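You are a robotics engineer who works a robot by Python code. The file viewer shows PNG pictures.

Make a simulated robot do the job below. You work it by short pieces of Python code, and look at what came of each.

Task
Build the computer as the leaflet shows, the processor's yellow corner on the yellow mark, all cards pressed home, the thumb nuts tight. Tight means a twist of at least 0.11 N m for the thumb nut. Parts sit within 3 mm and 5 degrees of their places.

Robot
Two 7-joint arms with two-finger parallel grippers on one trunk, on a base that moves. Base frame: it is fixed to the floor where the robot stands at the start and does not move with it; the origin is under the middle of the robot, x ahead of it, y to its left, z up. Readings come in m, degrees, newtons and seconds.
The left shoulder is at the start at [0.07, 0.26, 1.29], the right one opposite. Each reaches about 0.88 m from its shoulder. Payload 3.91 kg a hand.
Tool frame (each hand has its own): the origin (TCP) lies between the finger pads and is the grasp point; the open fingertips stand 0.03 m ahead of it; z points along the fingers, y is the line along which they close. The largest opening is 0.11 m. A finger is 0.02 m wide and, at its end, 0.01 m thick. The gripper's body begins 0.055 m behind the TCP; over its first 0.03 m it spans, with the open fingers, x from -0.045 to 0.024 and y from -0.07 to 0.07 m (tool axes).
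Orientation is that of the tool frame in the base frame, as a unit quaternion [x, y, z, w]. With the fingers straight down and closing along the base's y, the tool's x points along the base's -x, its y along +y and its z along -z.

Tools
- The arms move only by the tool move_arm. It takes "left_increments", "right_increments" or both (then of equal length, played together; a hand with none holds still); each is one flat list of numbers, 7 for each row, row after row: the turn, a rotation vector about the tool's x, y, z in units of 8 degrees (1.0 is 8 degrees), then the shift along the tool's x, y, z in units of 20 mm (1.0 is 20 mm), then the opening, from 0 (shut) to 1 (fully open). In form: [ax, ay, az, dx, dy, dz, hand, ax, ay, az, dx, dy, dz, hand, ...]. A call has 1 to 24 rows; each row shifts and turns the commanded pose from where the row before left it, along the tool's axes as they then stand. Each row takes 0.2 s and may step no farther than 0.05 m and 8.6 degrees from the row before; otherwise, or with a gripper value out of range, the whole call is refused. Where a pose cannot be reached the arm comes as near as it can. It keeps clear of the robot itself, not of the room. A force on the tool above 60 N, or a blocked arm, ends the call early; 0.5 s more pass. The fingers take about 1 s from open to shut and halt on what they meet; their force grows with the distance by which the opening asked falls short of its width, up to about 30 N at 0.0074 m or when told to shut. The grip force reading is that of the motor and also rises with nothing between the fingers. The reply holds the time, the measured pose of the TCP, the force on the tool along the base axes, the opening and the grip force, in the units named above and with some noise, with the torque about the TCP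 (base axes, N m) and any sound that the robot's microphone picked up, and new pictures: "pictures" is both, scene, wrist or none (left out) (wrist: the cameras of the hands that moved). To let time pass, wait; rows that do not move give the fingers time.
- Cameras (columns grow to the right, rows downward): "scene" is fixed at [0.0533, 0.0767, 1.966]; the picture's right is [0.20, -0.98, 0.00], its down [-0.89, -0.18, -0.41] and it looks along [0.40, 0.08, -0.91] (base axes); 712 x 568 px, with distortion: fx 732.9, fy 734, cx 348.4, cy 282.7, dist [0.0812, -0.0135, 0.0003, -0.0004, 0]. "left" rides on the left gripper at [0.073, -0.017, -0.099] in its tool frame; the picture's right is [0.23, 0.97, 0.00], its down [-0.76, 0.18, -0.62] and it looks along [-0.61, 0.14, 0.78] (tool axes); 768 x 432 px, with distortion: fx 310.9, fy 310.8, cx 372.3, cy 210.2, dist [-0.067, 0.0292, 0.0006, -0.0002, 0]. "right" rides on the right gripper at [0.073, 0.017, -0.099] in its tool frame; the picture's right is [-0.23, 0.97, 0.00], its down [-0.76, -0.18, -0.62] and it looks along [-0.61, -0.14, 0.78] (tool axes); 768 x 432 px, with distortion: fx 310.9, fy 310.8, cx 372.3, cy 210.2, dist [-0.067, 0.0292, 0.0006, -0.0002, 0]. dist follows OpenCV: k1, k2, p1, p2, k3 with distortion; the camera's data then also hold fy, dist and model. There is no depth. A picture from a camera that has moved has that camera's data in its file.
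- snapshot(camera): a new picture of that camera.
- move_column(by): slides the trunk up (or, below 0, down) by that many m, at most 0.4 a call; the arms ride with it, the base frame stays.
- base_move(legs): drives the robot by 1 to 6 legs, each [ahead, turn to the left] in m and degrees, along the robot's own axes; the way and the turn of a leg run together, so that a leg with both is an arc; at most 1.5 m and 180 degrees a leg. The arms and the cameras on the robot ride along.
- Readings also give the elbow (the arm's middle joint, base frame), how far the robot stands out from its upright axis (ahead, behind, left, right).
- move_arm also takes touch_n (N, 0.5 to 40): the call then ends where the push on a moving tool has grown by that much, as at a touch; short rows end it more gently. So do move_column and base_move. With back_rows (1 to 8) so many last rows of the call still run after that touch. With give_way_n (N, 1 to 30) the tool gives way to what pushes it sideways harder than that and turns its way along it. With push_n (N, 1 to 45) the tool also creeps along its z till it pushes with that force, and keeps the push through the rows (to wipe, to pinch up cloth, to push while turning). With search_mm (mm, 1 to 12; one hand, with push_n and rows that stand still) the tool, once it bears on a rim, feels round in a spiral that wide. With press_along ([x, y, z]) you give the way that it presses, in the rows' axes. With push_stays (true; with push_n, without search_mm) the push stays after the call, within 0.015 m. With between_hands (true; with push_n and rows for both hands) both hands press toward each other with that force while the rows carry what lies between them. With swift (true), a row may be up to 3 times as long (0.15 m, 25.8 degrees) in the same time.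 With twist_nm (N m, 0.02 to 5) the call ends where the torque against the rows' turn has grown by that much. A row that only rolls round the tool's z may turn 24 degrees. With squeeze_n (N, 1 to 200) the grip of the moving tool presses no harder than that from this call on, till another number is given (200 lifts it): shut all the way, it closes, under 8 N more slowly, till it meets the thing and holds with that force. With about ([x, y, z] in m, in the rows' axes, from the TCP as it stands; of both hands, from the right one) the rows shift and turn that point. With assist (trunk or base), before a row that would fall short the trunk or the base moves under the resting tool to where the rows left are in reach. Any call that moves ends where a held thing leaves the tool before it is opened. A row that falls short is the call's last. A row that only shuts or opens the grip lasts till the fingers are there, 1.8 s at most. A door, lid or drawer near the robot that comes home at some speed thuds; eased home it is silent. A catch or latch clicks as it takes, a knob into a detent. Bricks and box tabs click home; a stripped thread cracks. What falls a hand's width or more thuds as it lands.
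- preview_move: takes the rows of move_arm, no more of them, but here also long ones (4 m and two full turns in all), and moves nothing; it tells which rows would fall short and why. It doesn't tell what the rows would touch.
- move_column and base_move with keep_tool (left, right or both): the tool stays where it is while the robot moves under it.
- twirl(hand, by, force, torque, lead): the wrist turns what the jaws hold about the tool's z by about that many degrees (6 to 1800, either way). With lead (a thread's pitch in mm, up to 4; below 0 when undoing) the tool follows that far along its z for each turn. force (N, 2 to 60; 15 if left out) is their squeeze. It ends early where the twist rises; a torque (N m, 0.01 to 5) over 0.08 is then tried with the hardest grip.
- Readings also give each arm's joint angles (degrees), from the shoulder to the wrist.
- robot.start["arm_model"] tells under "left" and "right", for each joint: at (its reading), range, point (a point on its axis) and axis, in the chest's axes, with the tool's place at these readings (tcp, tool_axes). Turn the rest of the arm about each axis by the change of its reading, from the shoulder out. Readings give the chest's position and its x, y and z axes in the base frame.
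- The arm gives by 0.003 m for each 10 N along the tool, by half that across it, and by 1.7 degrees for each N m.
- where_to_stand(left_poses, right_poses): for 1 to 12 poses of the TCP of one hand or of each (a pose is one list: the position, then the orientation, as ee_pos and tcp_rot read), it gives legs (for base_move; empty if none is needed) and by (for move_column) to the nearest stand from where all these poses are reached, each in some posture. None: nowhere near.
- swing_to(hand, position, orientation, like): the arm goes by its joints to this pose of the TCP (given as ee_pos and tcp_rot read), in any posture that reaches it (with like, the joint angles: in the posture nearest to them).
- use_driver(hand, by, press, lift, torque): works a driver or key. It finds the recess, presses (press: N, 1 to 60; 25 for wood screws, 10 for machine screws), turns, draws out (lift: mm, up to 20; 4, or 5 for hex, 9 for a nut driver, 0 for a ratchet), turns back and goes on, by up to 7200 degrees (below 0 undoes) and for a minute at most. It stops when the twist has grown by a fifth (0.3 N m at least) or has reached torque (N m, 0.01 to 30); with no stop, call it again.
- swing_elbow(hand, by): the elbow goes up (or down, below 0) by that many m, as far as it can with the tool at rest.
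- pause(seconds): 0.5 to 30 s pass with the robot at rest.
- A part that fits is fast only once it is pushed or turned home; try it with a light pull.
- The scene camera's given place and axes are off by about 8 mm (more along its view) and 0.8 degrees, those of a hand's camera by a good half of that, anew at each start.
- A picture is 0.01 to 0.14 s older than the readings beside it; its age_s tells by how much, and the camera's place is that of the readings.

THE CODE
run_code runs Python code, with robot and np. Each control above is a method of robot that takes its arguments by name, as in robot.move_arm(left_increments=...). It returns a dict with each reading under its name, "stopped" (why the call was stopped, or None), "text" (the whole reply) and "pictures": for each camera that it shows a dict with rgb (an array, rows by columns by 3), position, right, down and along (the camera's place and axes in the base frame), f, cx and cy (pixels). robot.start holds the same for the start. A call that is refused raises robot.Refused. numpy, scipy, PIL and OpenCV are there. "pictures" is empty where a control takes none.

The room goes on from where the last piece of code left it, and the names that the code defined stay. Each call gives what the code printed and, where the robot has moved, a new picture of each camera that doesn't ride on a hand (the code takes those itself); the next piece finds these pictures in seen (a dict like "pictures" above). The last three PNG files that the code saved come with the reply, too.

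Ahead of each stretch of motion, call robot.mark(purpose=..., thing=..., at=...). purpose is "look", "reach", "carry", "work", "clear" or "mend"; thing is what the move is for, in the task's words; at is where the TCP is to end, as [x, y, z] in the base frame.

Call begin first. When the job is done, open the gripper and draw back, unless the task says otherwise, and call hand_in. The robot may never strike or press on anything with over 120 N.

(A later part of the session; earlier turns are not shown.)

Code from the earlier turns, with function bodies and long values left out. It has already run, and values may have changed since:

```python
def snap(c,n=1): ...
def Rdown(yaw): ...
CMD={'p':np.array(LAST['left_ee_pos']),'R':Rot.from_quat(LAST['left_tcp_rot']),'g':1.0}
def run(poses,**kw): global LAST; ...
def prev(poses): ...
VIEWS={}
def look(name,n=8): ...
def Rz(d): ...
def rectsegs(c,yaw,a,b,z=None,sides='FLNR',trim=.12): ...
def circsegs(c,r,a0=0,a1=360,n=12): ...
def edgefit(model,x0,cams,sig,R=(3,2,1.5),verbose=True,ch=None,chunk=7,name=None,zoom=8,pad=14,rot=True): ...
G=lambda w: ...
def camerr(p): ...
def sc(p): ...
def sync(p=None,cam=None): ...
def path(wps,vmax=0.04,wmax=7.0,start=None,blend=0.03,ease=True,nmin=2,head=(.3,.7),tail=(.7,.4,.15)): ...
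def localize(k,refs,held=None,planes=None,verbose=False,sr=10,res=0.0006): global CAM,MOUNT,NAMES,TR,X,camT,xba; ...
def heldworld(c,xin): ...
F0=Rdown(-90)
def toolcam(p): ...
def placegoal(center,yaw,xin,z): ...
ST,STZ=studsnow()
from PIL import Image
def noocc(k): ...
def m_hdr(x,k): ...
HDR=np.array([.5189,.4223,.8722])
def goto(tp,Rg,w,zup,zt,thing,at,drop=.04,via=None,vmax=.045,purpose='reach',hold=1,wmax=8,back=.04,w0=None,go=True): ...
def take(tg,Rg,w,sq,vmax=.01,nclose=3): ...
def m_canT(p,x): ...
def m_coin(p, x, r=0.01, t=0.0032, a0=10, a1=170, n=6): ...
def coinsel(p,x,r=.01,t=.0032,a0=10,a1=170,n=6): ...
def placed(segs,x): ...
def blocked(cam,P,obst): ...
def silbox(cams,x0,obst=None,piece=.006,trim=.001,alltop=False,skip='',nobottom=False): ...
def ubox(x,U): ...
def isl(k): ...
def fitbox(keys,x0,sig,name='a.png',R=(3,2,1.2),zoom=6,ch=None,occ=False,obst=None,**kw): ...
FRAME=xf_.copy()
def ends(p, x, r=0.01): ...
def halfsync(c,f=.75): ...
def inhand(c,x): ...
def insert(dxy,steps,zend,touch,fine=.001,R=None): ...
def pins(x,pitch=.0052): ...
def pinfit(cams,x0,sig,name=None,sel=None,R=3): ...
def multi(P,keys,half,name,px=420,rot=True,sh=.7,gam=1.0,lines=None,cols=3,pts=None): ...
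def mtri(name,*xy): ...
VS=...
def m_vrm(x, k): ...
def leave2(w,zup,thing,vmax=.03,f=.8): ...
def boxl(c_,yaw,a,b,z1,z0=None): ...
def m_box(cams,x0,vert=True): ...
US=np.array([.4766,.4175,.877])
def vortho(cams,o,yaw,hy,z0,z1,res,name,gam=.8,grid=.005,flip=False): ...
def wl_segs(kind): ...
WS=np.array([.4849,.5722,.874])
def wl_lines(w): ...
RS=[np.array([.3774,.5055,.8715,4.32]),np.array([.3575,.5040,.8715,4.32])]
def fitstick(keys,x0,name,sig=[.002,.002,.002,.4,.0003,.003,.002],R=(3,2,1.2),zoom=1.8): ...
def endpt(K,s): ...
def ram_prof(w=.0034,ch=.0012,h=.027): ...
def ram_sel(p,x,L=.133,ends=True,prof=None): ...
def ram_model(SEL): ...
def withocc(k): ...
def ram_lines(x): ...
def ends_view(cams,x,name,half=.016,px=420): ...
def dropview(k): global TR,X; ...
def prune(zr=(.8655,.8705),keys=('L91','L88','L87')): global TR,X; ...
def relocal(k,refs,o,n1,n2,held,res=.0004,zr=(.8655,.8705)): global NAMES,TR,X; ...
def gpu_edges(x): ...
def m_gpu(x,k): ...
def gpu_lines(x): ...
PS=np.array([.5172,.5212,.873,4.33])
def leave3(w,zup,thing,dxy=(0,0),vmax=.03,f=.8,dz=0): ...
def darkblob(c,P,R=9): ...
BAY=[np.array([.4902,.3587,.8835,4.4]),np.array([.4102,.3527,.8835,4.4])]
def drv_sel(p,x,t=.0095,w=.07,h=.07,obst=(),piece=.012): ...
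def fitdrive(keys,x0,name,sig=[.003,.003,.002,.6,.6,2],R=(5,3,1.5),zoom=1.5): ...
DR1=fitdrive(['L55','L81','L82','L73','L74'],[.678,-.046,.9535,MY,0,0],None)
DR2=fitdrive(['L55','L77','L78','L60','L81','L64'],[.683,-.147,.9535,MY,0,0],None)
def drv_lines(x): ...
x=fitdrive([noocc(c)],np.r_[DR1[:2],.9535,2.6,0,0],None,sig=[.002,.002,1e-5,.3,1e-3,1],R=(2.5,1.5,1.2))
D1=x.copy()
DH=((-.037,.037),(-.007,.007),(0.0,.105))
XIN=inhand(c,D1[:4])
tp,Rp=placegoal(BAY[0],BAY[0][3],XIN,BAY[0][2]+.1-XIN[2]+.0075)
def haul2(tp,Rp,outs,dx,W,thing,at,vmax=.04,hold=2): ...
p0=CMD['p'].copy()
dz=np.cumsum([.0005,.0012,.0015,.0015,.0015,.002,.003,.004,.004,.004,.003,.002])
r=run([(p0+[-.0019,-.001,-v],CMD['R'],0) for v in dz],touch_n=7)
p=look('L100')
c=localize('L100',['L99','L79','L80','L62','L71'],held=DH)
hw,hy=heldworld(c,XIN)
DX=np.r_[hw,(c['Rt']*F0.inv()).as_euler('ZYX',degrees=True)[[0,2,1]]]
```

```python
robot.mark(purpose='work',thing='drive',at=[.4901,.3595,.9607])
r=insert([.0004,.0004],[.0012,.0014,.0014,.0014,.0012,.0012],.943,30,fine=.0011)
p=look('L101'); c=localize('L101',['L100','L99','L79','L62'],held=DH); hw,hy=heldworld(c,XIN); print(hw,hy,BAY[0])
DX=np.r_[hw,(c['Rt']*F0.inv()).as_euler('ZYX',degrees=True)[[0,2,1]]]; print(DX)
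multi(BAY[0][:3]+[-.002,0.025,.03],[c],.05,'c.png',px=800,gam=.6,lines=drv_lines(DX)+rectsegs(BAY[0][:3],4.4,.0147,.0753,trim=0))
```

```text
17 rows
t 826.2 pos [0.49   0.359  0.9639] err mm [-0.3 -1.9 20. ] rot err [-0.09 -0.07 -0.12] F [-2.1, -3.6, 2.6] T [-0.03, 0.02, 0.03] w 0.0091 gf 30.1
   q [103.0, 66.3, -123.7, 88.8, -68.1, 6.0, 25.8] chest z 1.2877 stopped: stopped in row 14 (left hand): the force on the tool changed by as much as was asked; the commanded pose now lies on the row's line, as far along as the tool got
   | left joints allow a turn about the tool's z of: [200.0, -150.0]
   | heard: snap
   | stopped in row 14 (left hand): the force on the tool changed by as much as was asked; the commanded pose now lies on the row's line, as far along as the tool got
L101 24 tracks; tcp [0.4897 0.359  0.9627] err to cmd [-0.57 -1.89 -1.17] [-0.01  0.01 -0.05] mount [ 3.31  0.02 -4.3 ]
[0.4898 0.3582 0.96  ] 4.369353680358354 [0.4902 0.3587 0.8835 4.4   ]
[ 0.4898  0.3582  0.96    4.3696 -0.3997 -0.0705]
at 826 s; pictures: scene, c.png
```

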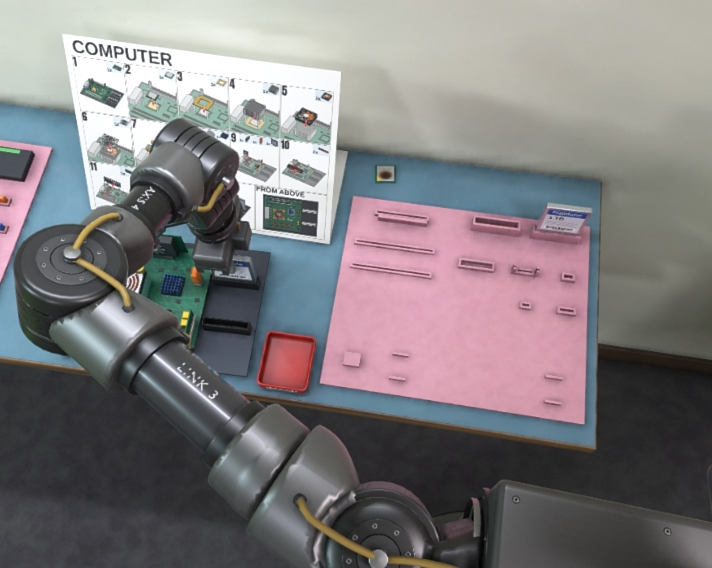

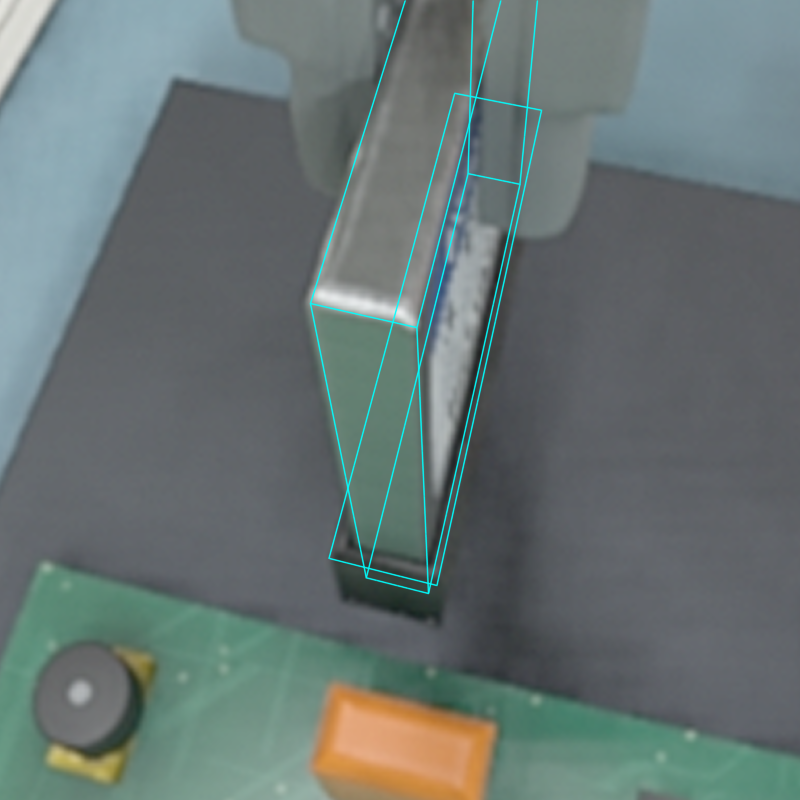

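```python
CMD['p'][2]=.9632
leave3(.022,.998,'drive',dxy=(0,0))
DR2[3]=2.65; gz=.9565
r=goto(np.r_[DR2[:2],gz+.033],Rdown(-90+2.65),.026,0,1.008,'drive',[DR2[0],DR2[1],gz],hold=2,drop=.018,via=[((.565,.18,1.012),None,None)])
if r:
    p=look('L102'); camerr(p); c=localize('L102',['L97','L98','L81','L77','L55','L64','L60'],planes=[(np.array([0.48,-0.22,0.855]),0.18,0.25)])
    Image.fromarray(p['rgb']).save('a.png')
    x=fitdrive([noocc(c)],np.r_[DR2[:2],.9535,2.65,0,0.5],None,sig=[.002,.002,1e-5,.3,1e-3,1],R=(4,2.5,1.5,1.2)); D2=x.copy()
    multi(D2[:3]+[0,0.01,-.03],[c],.06,'c.png',px=1000,gam=.8,lines=drv_lines(D2))
```

```text
t 828.2 pos [0.4906 0.3611 0.9949] err mm [ 0.3  0.2 -3.1] rot err [-0.09 -0.07 -0.12] F [0.1, 0.2, 0.7] T [0.03, -0.02, -0.01] w 0.0221 gf 0.1
   q [107.2, 67.4, -122.1, 90.1, -73.6, 6.8, 25.5] chest z 1.2893 stopped: None
   | left joints allow a turn about the tool's z of: [200.0, -150.0]
18 rows: every row is in reach
t 831.9 pos [ 0.682  -0.1472  0.9878] err mm [-2.  -0.8 -1.7] rot err [-0.08  0.08 -0.22] F [-0.9, 0.8, -0.7] T [-0.01, 0.01, -0.02] w 0.0248 gf 0.1
   q [94.0, -10.6, -122.6, 39.3, -70.6, 27.9, 55.4] chest z 1.2917 stopped: None
   | left joints allow a turn about the tool's z of: [250.0, -140.0]
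cam-derived tcp err mm [-2.34  0.36 -1.66] rot [ 0.1   0.11 -0.15]
L102 6 tracks; tcp [ 0.6816 -0.146   0.9878] err to cmd [-2.46  0.42 -1.65] [ 0.1   0.11 -0.16] mount [ 3.31  0.03 -4.32]
fit [ 0.6833 -0.1465  0.9535  2.6207 -0.     -0.0532] sd [0.     0.0001 0.     0.0846 0.001  0.1164] n 28 med px 0.12
at 832 s; pictures: scene, a.png, c.png
```

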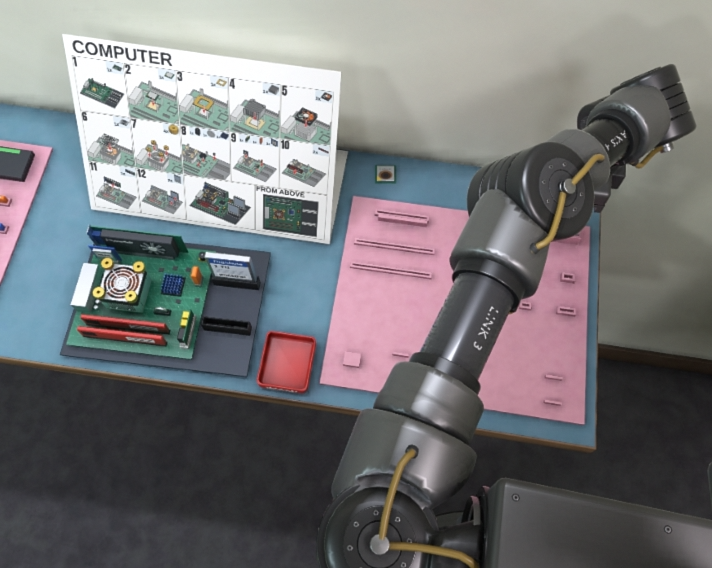

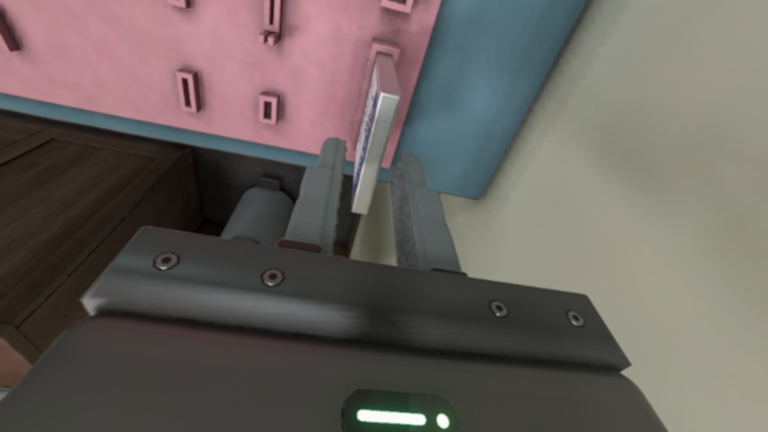

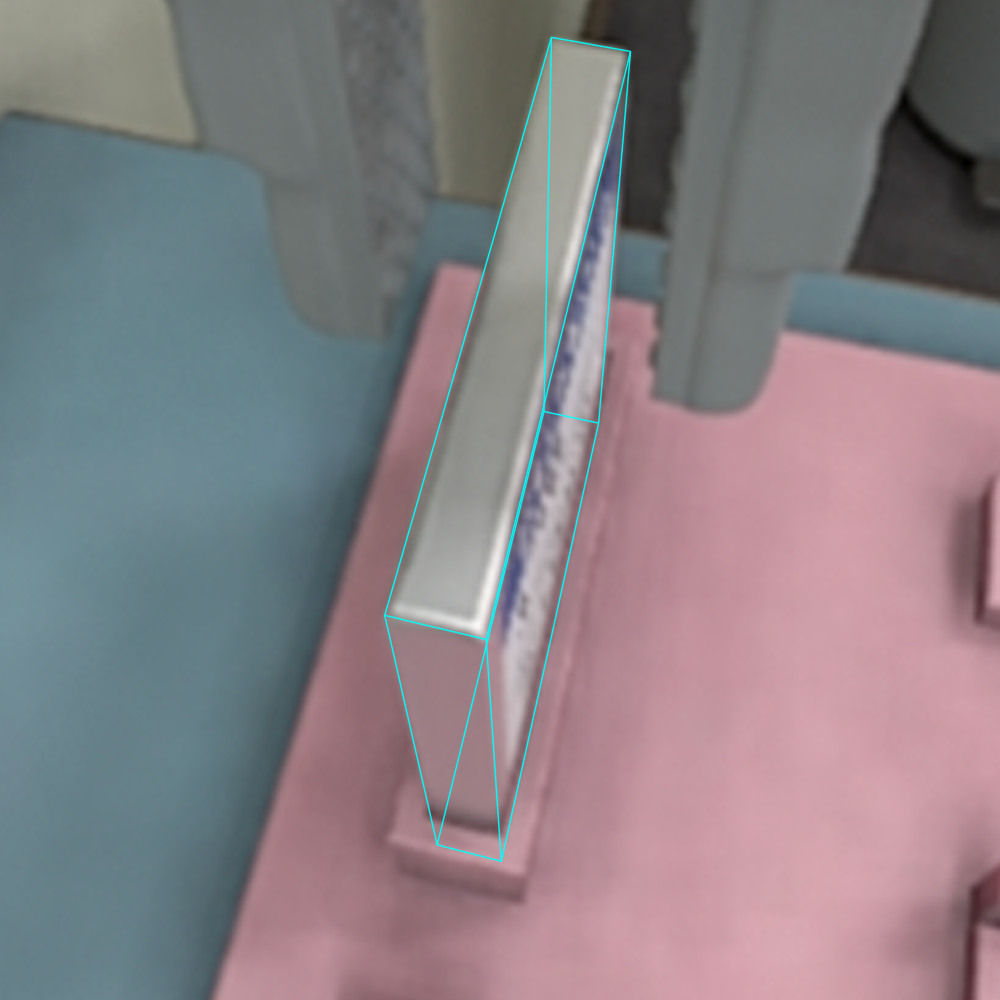

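```python
halfsync(c,.7)
r=take(np.r_[D2[0]-.0004,D2[1],.9565],Rdown(-90+2.62),.022,200,vmax=.014)
p=look('L103'); c=localize('L103',['L102','L97','L98','L77'],planes=[(np.array([0.48,-0.22,0.855]),0.18,0.25)],held=DH); XIN=inhand(c,D2[:4]); print(XIN)
qt=toolcam(p); qt.pop('occ',None); qt0=toolcam(VIEWS['L99']); qt0.pop('occ',None)
def drv_inhand(q_,z):
    SG=[(np.array(a),np.array(b)) for a,b in (((.00475,.012,0),(.00475,.032,0)),((.00475,.035,-.003),(.00475,.035,-.07)),((-.003,.035,0),(.003,.035,0)))]
    return edgefit(lambda x,k:placed(SG,x),[0,-.0008,z,0,0,0],[q_],[.001,.002,1e-5,1e-3,1e-3,.5],R=(2.5,1.5,1.2))
drv_inhand(qt0,-.0027); drv_inhand(qt,XIN[2])
multi(D2[:3]+[0,0.015,-.035],[c],.05,'c.png',px=800,gam=.8,lines=drv_lines(D2))
```

```text
shift [-1.72  0.3  -1.16]
7 rows: every row is in reach
t 834.0 pos [ 0.683  -0.1458  0.9556] err mm [ 0.1  0.7 -0.9] rot err [0.08 0.08 0.13] F [0.0, -0.2, 1.1] T [0.04, 0.01, -0.01] w 0.0091 gf 29.7
   q [92.4, -11.3, -127.1, 39.0, -66.2, 29.9, 58.1] chest z 1.2822 stopped: None
   | left joints allow a turn about the tool's z of: [250.0, -140.0]
L103 15 tracks; tcp [ 0.6827 -0.1447  0.956 ] err to cmd [-0.26  1.76 -0.47] [0.17 0.09 0.17] mount [ 3.31  0.03 -4.31]
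[ 0.0006 -0.0018 -0.0025 -0.1688]
fit [ 0.0002 -0.0007 -0.0027 -0.      0.     -0.0205] sd [0.     0.0001 0.     0.001  0.001  0.1007] n 15 med px 0.07
fit [ 0.0001 -0.0011 -0.0025  0.     -0.      0.1851] sd [0.0001 0.0001 0.     0.001  0.001  0.1279] n 16 med px 0.25
at 834 s; pictures: scene, c.png
```

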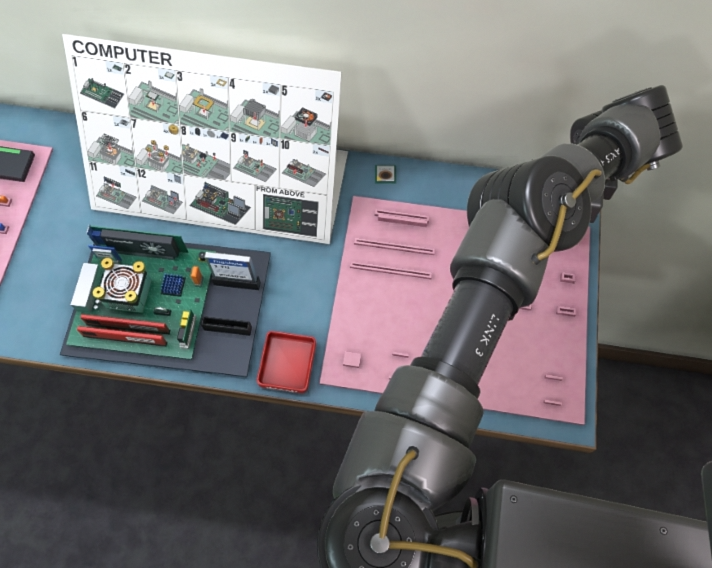

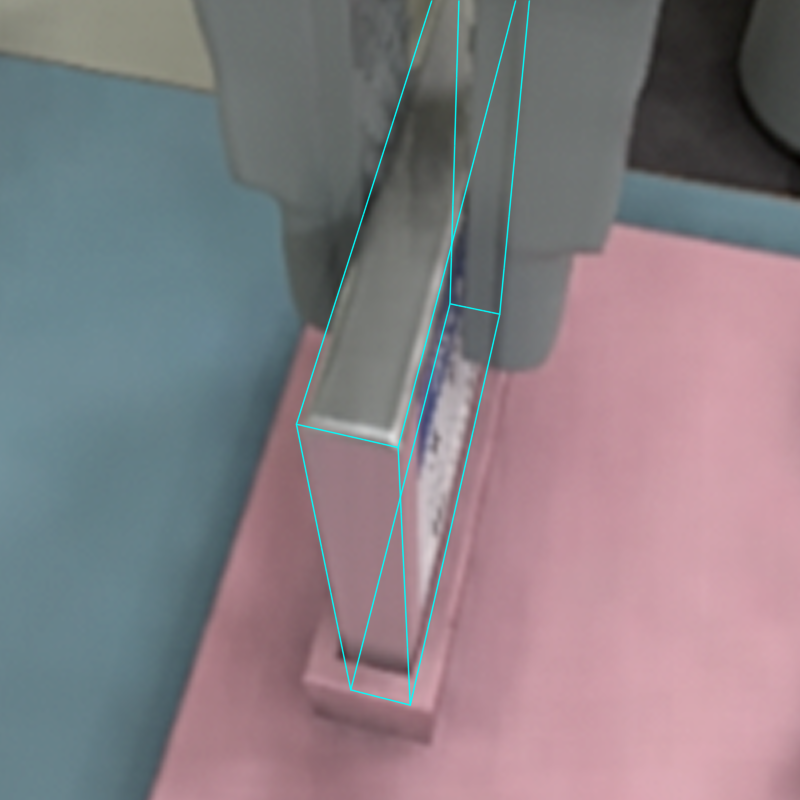

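```python
XIN[0]=0; XIN[3]=0; XIN[1]=-.0014
tp,Rp=placegoal(BAY[1],BAY[1][3],XIN,BAY[1][2]+.1-XIN[2]+.0075); print(tp)
p0=CMD['p'].copy()
r=haul2(tp,Rp,(.002,.007,.015,.026),0,[(np.r_[p0[:2],1.0],None,0),(np.array([p0[0]-.03,p0[1]+.03,1.012]),None,0),(np.array([.455,.18,1.018]),Rp,0),(tp+[.004,-.03,.022],Rp,0),(tp+[0,0,.012],Rp,0)],'drive',[tp[0],tp[1],.962],vmax=.044)
if r:
    p=look('L104'); camerr(p); Image.fromarray(p['rgb']).save('a.png')
    c=localize('L104',['L99','L75','L76','L62','L71','L66'],held=DH,planes=[(np.array([0.33,0.38,0.868]),0.2,0.1),(np.array([0.3,0.18,0.857]),0.26,0.14)]); hw,hy=heldworld(c,XIN); print(hw,hy,BAY[1])
    DX=np.r_[hw,(c['Rt']*F0.inv()).as_euler('ZYX',degrees=True)[[0,2,1]]]; print(DX)
    multi(BAY[1][:3]+[-.002,0.025,.03],[c],.05,'c.png',px=1000,gam=.6,lines=drv_lines(DX)+rectsegs(BAY[1][:3],4.4,.0147,.0753,trim=0))
```

```text
[0.4101 0.3541 0.9935]
24 rows: every row is in reach
t 838.9 pos [0.4116 0.3529 0.9923] err mm [ 1.5 -1.2 -1.2] rot err [ 0.08 -0.08  0.22] F [-0.3, -0.2, -1.6] T [0.0, 0.01, -0.03] w 0.0091 gf 29.8
   q [114.4, 78.8, -125.5, 108.0, -77.5, 0.7, 31.9] chest z 1.2849 stopped: None
   | left joints allow a turn about the tool's z of: [200.0, -140.0]
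cam-derived tcp err mm [ 0.96 -1.24 -1.89] rot [ 0.25 -0.09  0.28]
L104 17 tracks; tcp [0.4109 0.3524 0.9916] err to cmd [ 0.79 -1.73 -1.96] [ 0.23 -0.08  0.29] mount [ 3.29 -0.01 -4.33]
[0.411 0.351 0.989] 4.686379450753751 [0.4102 0.3527 0.8835 4.4   ]
[ 0.411   0.351   0.989   4.6862  0.225  -0.0969]
at 839 s; pictures: scene, a.png, c.png
```

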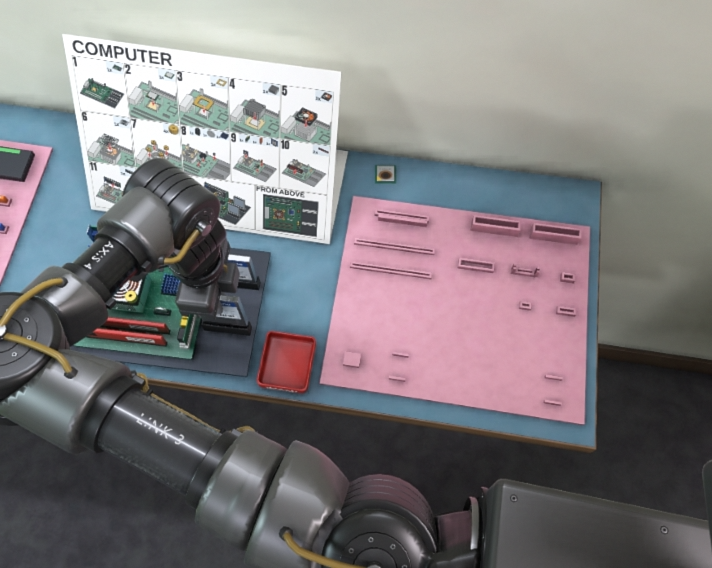

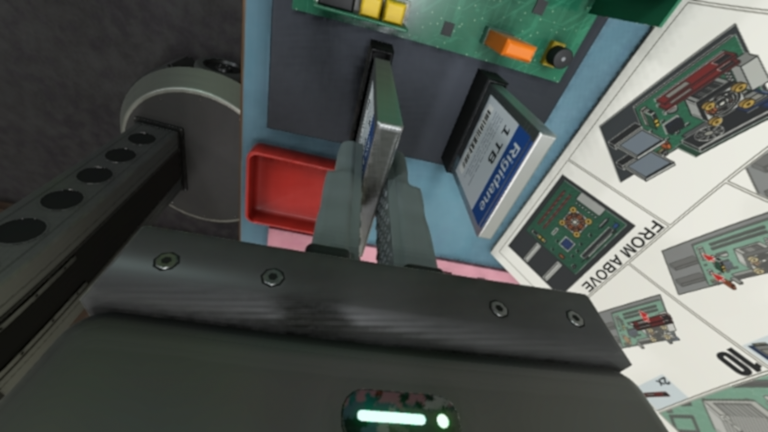

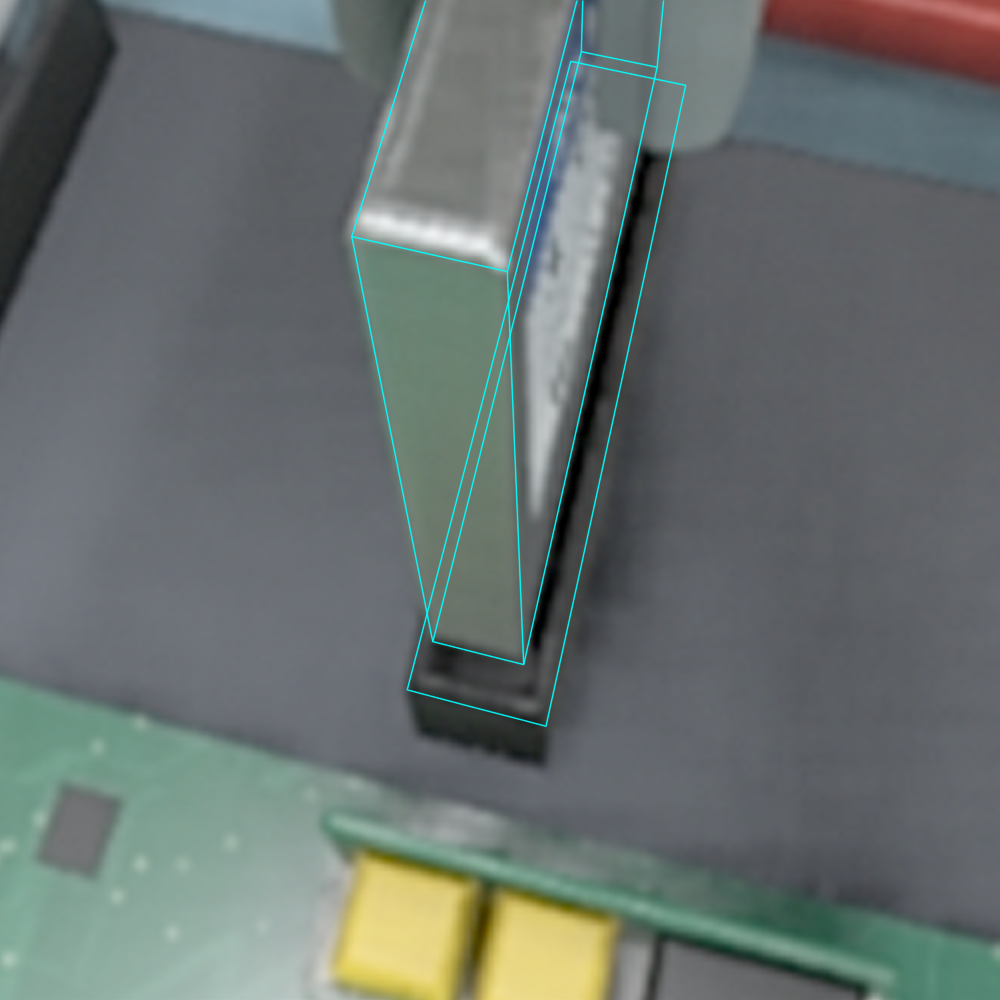

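```python
sync(p,cam=c)
p0=CMD['p'].copy(); Rn=Rz(-.25)*CMD['R']; dz=np.cumsum([.0005,.0012,.0015,.0015,.0015,.002,.003,.004,.004,.004,.0025,.0015])
r=run([(p0+[-.0009,.0014,-v],Rn,0) for v in dz],touch_n=7)
if r['stopped']: CMD['p'][2]=r['left_ee_pos'][2]
else:
    robot.mark(purpose='work',thing='drive',at=[.4101,.3541,.9625])
    r=insert([0,.0002],[.0012,.0014,.0014,.0014,.0012,.0012],.943,30,fine=.0011)
p=look('L105'); c=localize('L105',['L104','L99','L75','L62'],held=DH,planes=[(np.array([0.33,0.38,0.868]),0.2,0.1)]); hw,hy=heldworld(c,XIN); print(hw,hy,BAY[1])
DX=np.r_[hw,(c['Rt']*F0.inv()).as_euler('ZYX',degrees=True)[[0,2,1]]]; print(DX)
multi(BAY[1][:3]+[-.002,0.025,.03],[c],.05,'c.png',px=800,gam=.6,lines=drv_lines(DX)+rectsegs(BAY[1][:3],4.4,.0147,.0753,trim=0)); Image.fromarray(p['rgb']).save('a.png')
```

```text
sync shift mm [ 0.79 -1.73 -1.96] [ 0.23 -0.08  0.29]
t 841.7 pos [0.4094 0.3535 0.9664] err mm [-0.6 -0.3  2. ] rot err [-0.3  -0.33 -0.23] F [1.9, 0.4, -1.3] T [-0.04, -0.15, 0.08] w 0.0091 gf 29.9
   q [110.2, 78.8, -126.4, 106.9, -72.6, -1.3, 30.3] chest z 1.2849 stopped: None
   | left joints allow a turn about the tool's z of: [200.0, -140.0]
18 rows
t 845.6 pos [0.4108 0.3525 0.9564] err mm [ 0.8 -1.5 13. ] rot err [ 0.1  -0.07 -0.14] F [4.0, 1.7, 27.2] T [0.02, 0.18, 0.08] w 0.0092 gf 29.9
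   q [109.9, 78.0, -127.4, 106.0, -71.7, -1.1, 30.1] chest z 1.2772 stopped: None
   | left joints allow a turn about the tool's z of: [200.0, -140.0]
   | heard: snap
L105 31 tracks; tcp [0.4106 0.3527 0.9559] err to cmd [ 0.58 -1.22 12.49] [ 0.2  -0.1  -0.21] mount [ 3.28 -0.01 -4.23]
[0.4107 0.3514 0.9533] 4.227939400808887 [0.4102 0.3527 0.8835 4.4   ]
[ 0.4107  0.3514  0.9533  4.2272  0.4144 -0.2087]
at 846 s; pictures: scene, c.png, a.png
```

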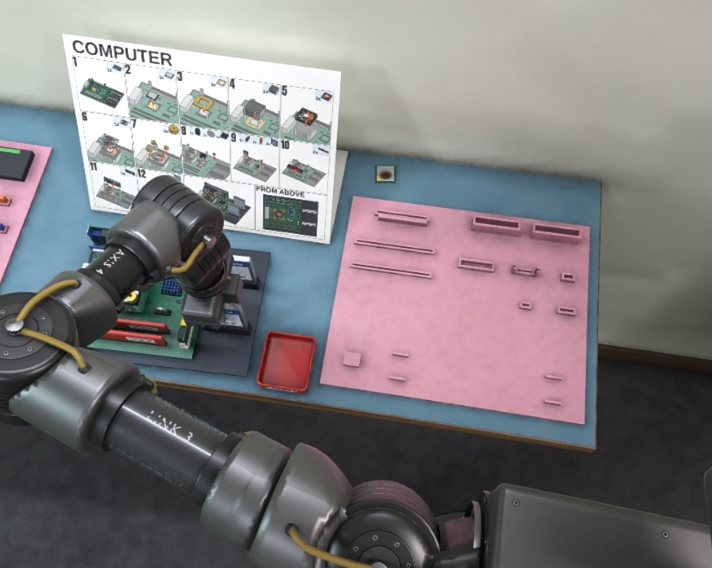

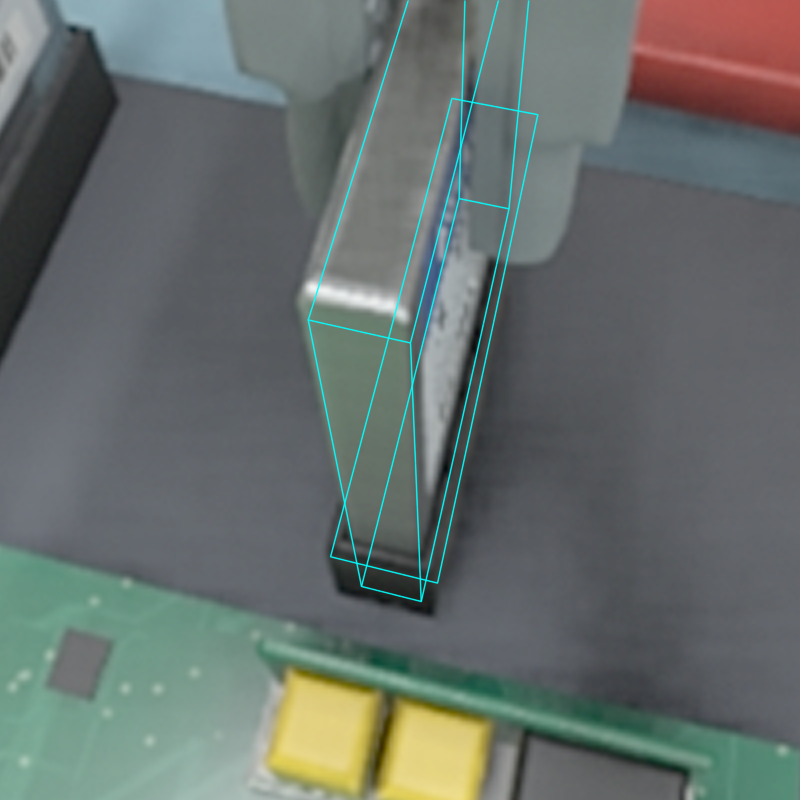

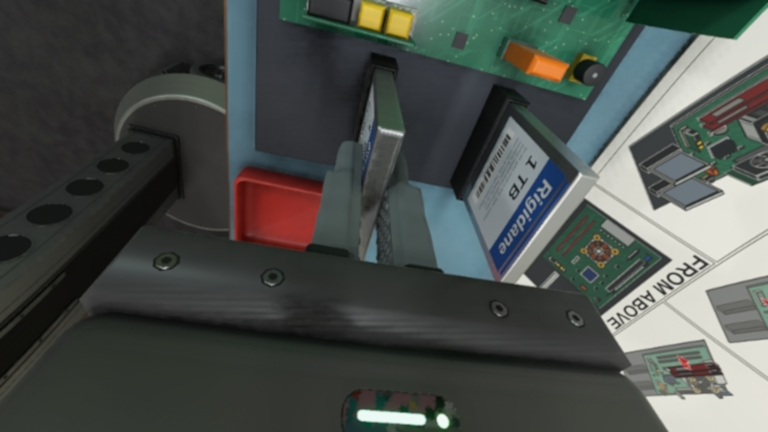

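```python
p0=CMD['p'].copy(); R0_=CMD['R']; robot.mark(purpose='clear',thing='drive',at=[.46,.0,1.06])
ps=[(p0+[0,0,.005],R0_,0),(p0+[0,0,.0095],R0_,0),(p0+[0,-.0005,.012],R0_,G(.024)),(p0+[0,-.001,.0125],R0_,G(.024))]
p1=ps[-1][0]
W=[(np.r_[p1[:2],1.008],None,G(.026)),(np.array([.412,.30,1.035]),None,G(.04)),(np.array([.46,.0,1.06]),None,G(.06))]
ps+=path(W,start=dict(p=p1,R=R0_,g=G(.024)),blend=.012,head=(.3,.6),tail=(.7,.4,.15),vmax=.035)
for q_ in ps: print(q_[0].round(3),end=' ')
r=prev(ps)
if 'every row' in r['text']: run(ps)
```

```text
[0.41  0.354 0.948] [0.41  0.354 0.953] [0.41  0.353 0.955] [0.41  0.353 0.956] [0.41  0.353 0.966] [0.41  0.353 0.987] [0.41  0.341 1.014] [0.412 0.311 1.029] [0.415 0.278 1.037] [0.421 0.245 1.04 ] [0.426 0.211 1.042] [0.432 0.177 1.045] [0.437 0.143 1.048] [0.442 0.11  1.051] [0.448 0.076 1.054] [0.453 0.042 1.056] [0.457 0.019 1.058] [0.459 0.005 1.06 ] [0.46 0.   1.06] 19 rows: every row is in reach
t 849.9 pos [0.4586 0.0029 1.0613] err mm [-1.4  2.9  1.3] rot err [-0.06 -0.24 -0.46] F [-1.0, 0.3, 0.1] T [0.03, -0.02, -0.02] w 0.0602 gf 0.0
   q [114.3, 29.3, -113.7, 127.6, -68.4, 9.7, 99.2] chest z 1.2771 stopped: None
   | left joints allow a turn about the tool's z of: [270.0, -70.0]
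at 850 s; pictures: scene
```

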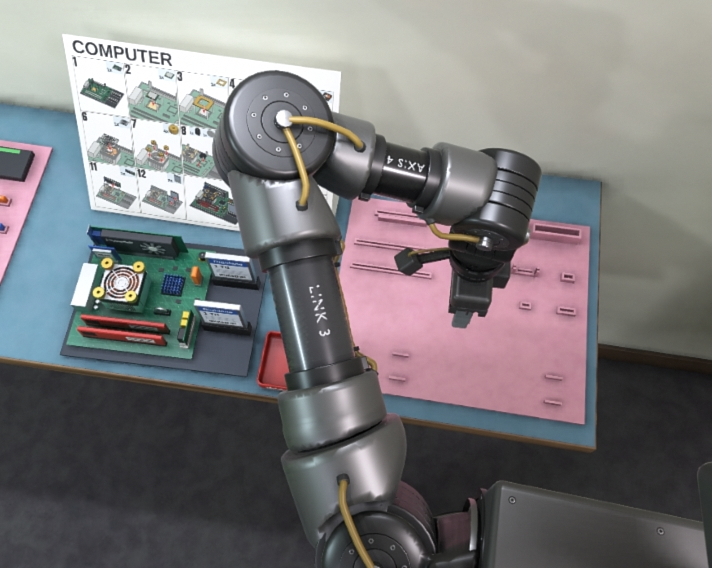

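```python
ps_=snap('scene',12); Sx=sc(ps_); Sx['cam']='scene'
def top(c_,yaw,a,b,z): return rectsegs(np.r_[c_[:2],z],yaw,a,b,trim=0)
ALL=top(BAY[0],4.4,.0095,.07,.960)+top(BAY[1],4.4,.0095,.07,.960)+top(RS[0],4.33,.006,.133,.899)+top(RS[1],4.33,.006,.133,.899)+top(PS,4.33,.0016,.1447,.9325)+top(WS,4.4,.0016,.042,.920)+top(VS,4.4,.051,.012,.9035)+top(US,4.4,.0176,.008,.909)+top(FRAME,4.4,.028,.028,.8832)+circsegs(np.r_[HDR[:2],.884],.006)+sum([circsegs(np.r_[s_[0],s_[1]+.0007,.930],.009) for s_ in ST],[])
multi((.45,.46,.9),[Sx],.19,'a.png',px=1300,lines=ALL,sh=.6,gam=.8)
multi((.45,.46,.9),[Sx],.19,'b.png',px=1300,sh=.6,gam=.8)
multi((.385,.49,.895),['L95','L91'],.085,'c.png',px=750,lines=ALL,gam=.8)
```

```text
at 850 s; pictures: a.png, b.png, c.png
```

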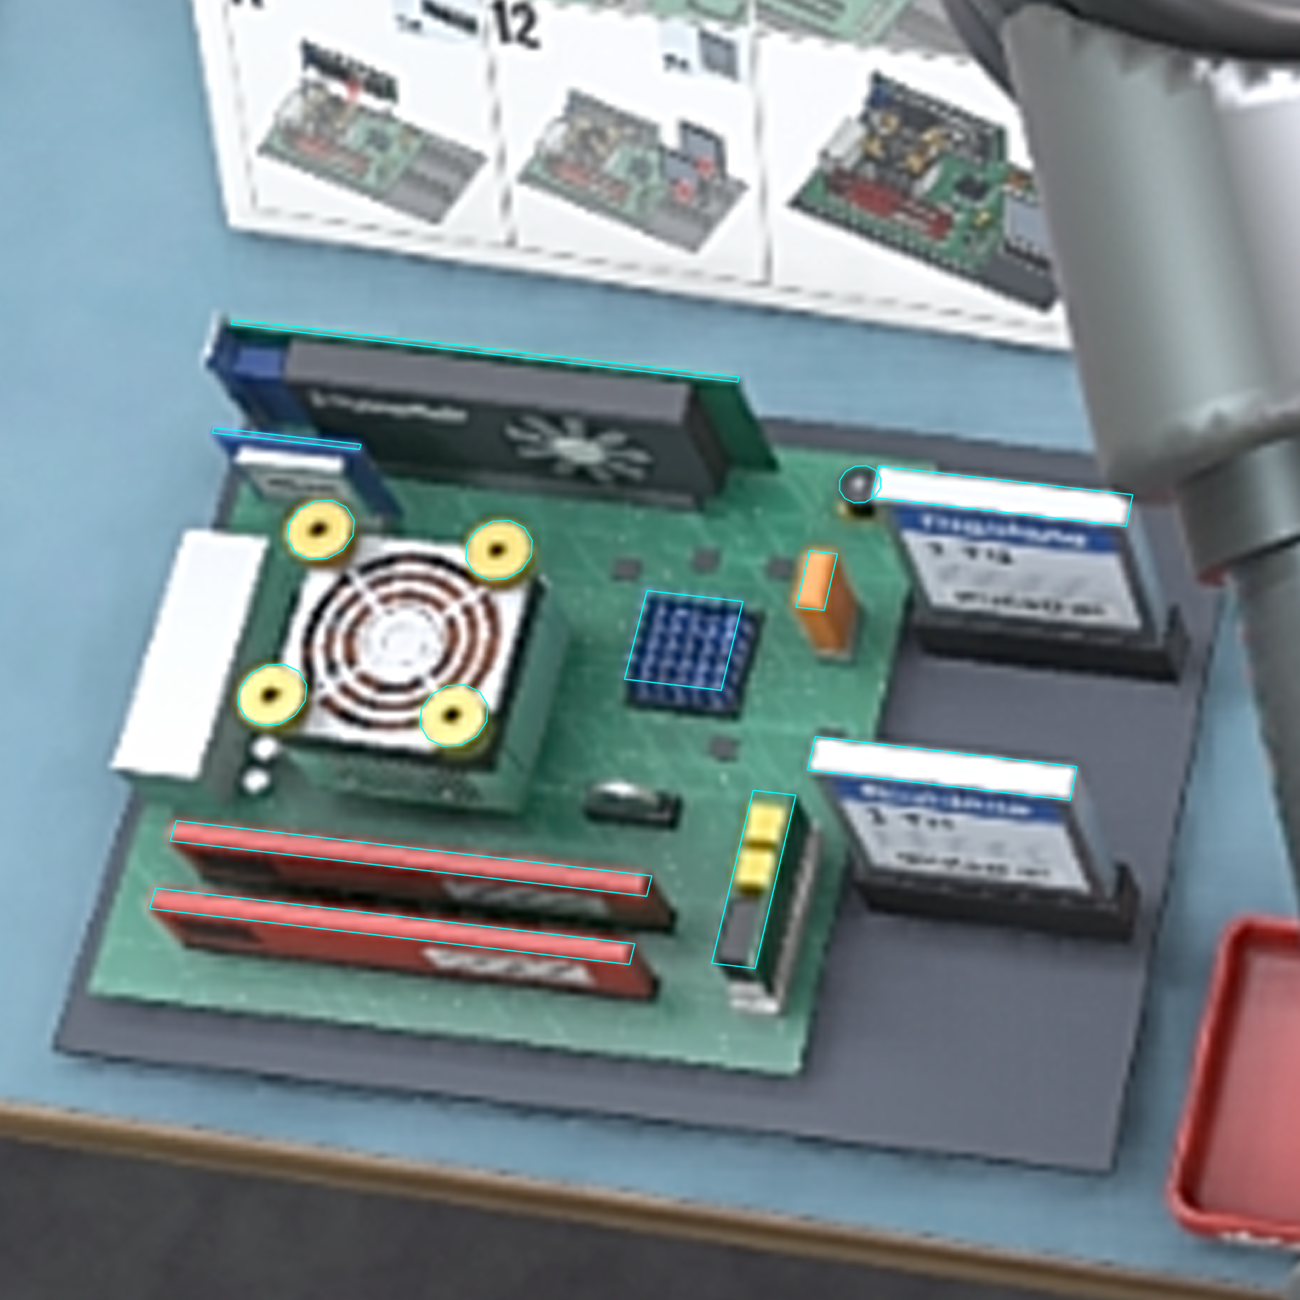

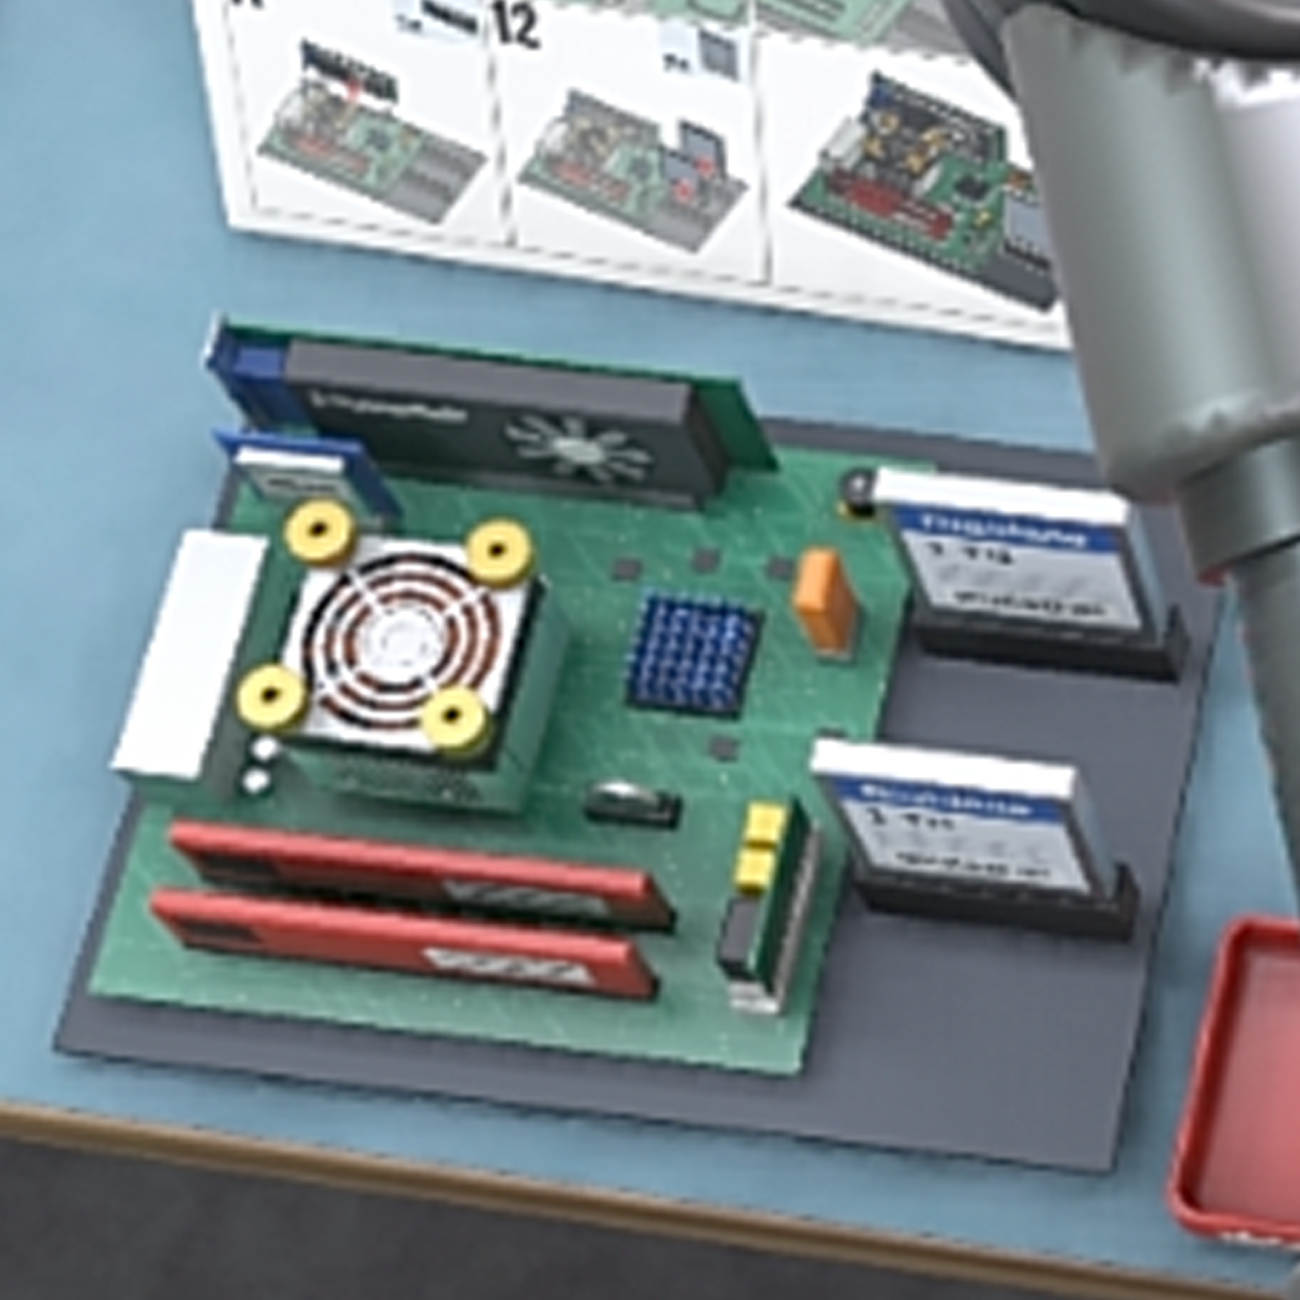

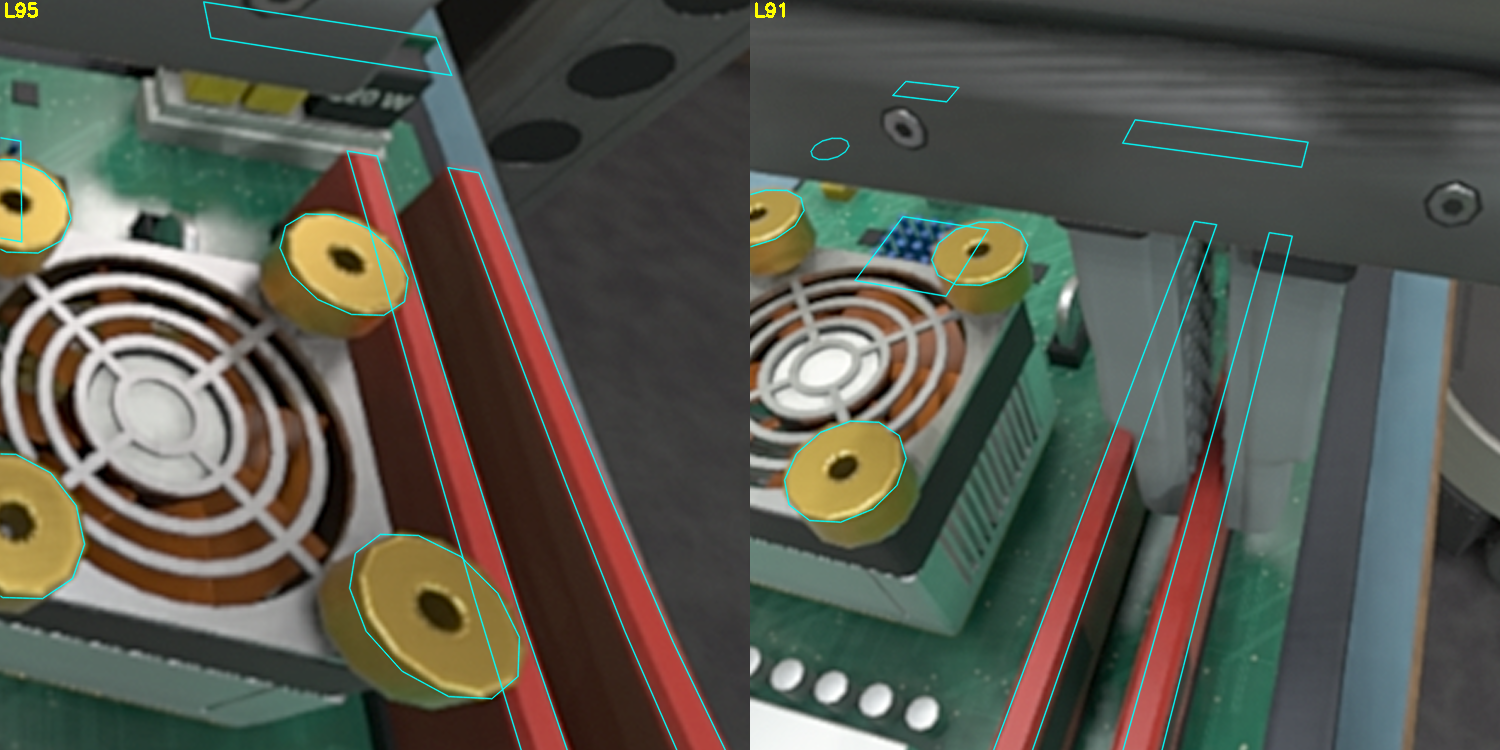

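Request:
hand_in()

```text
Handed in.
```

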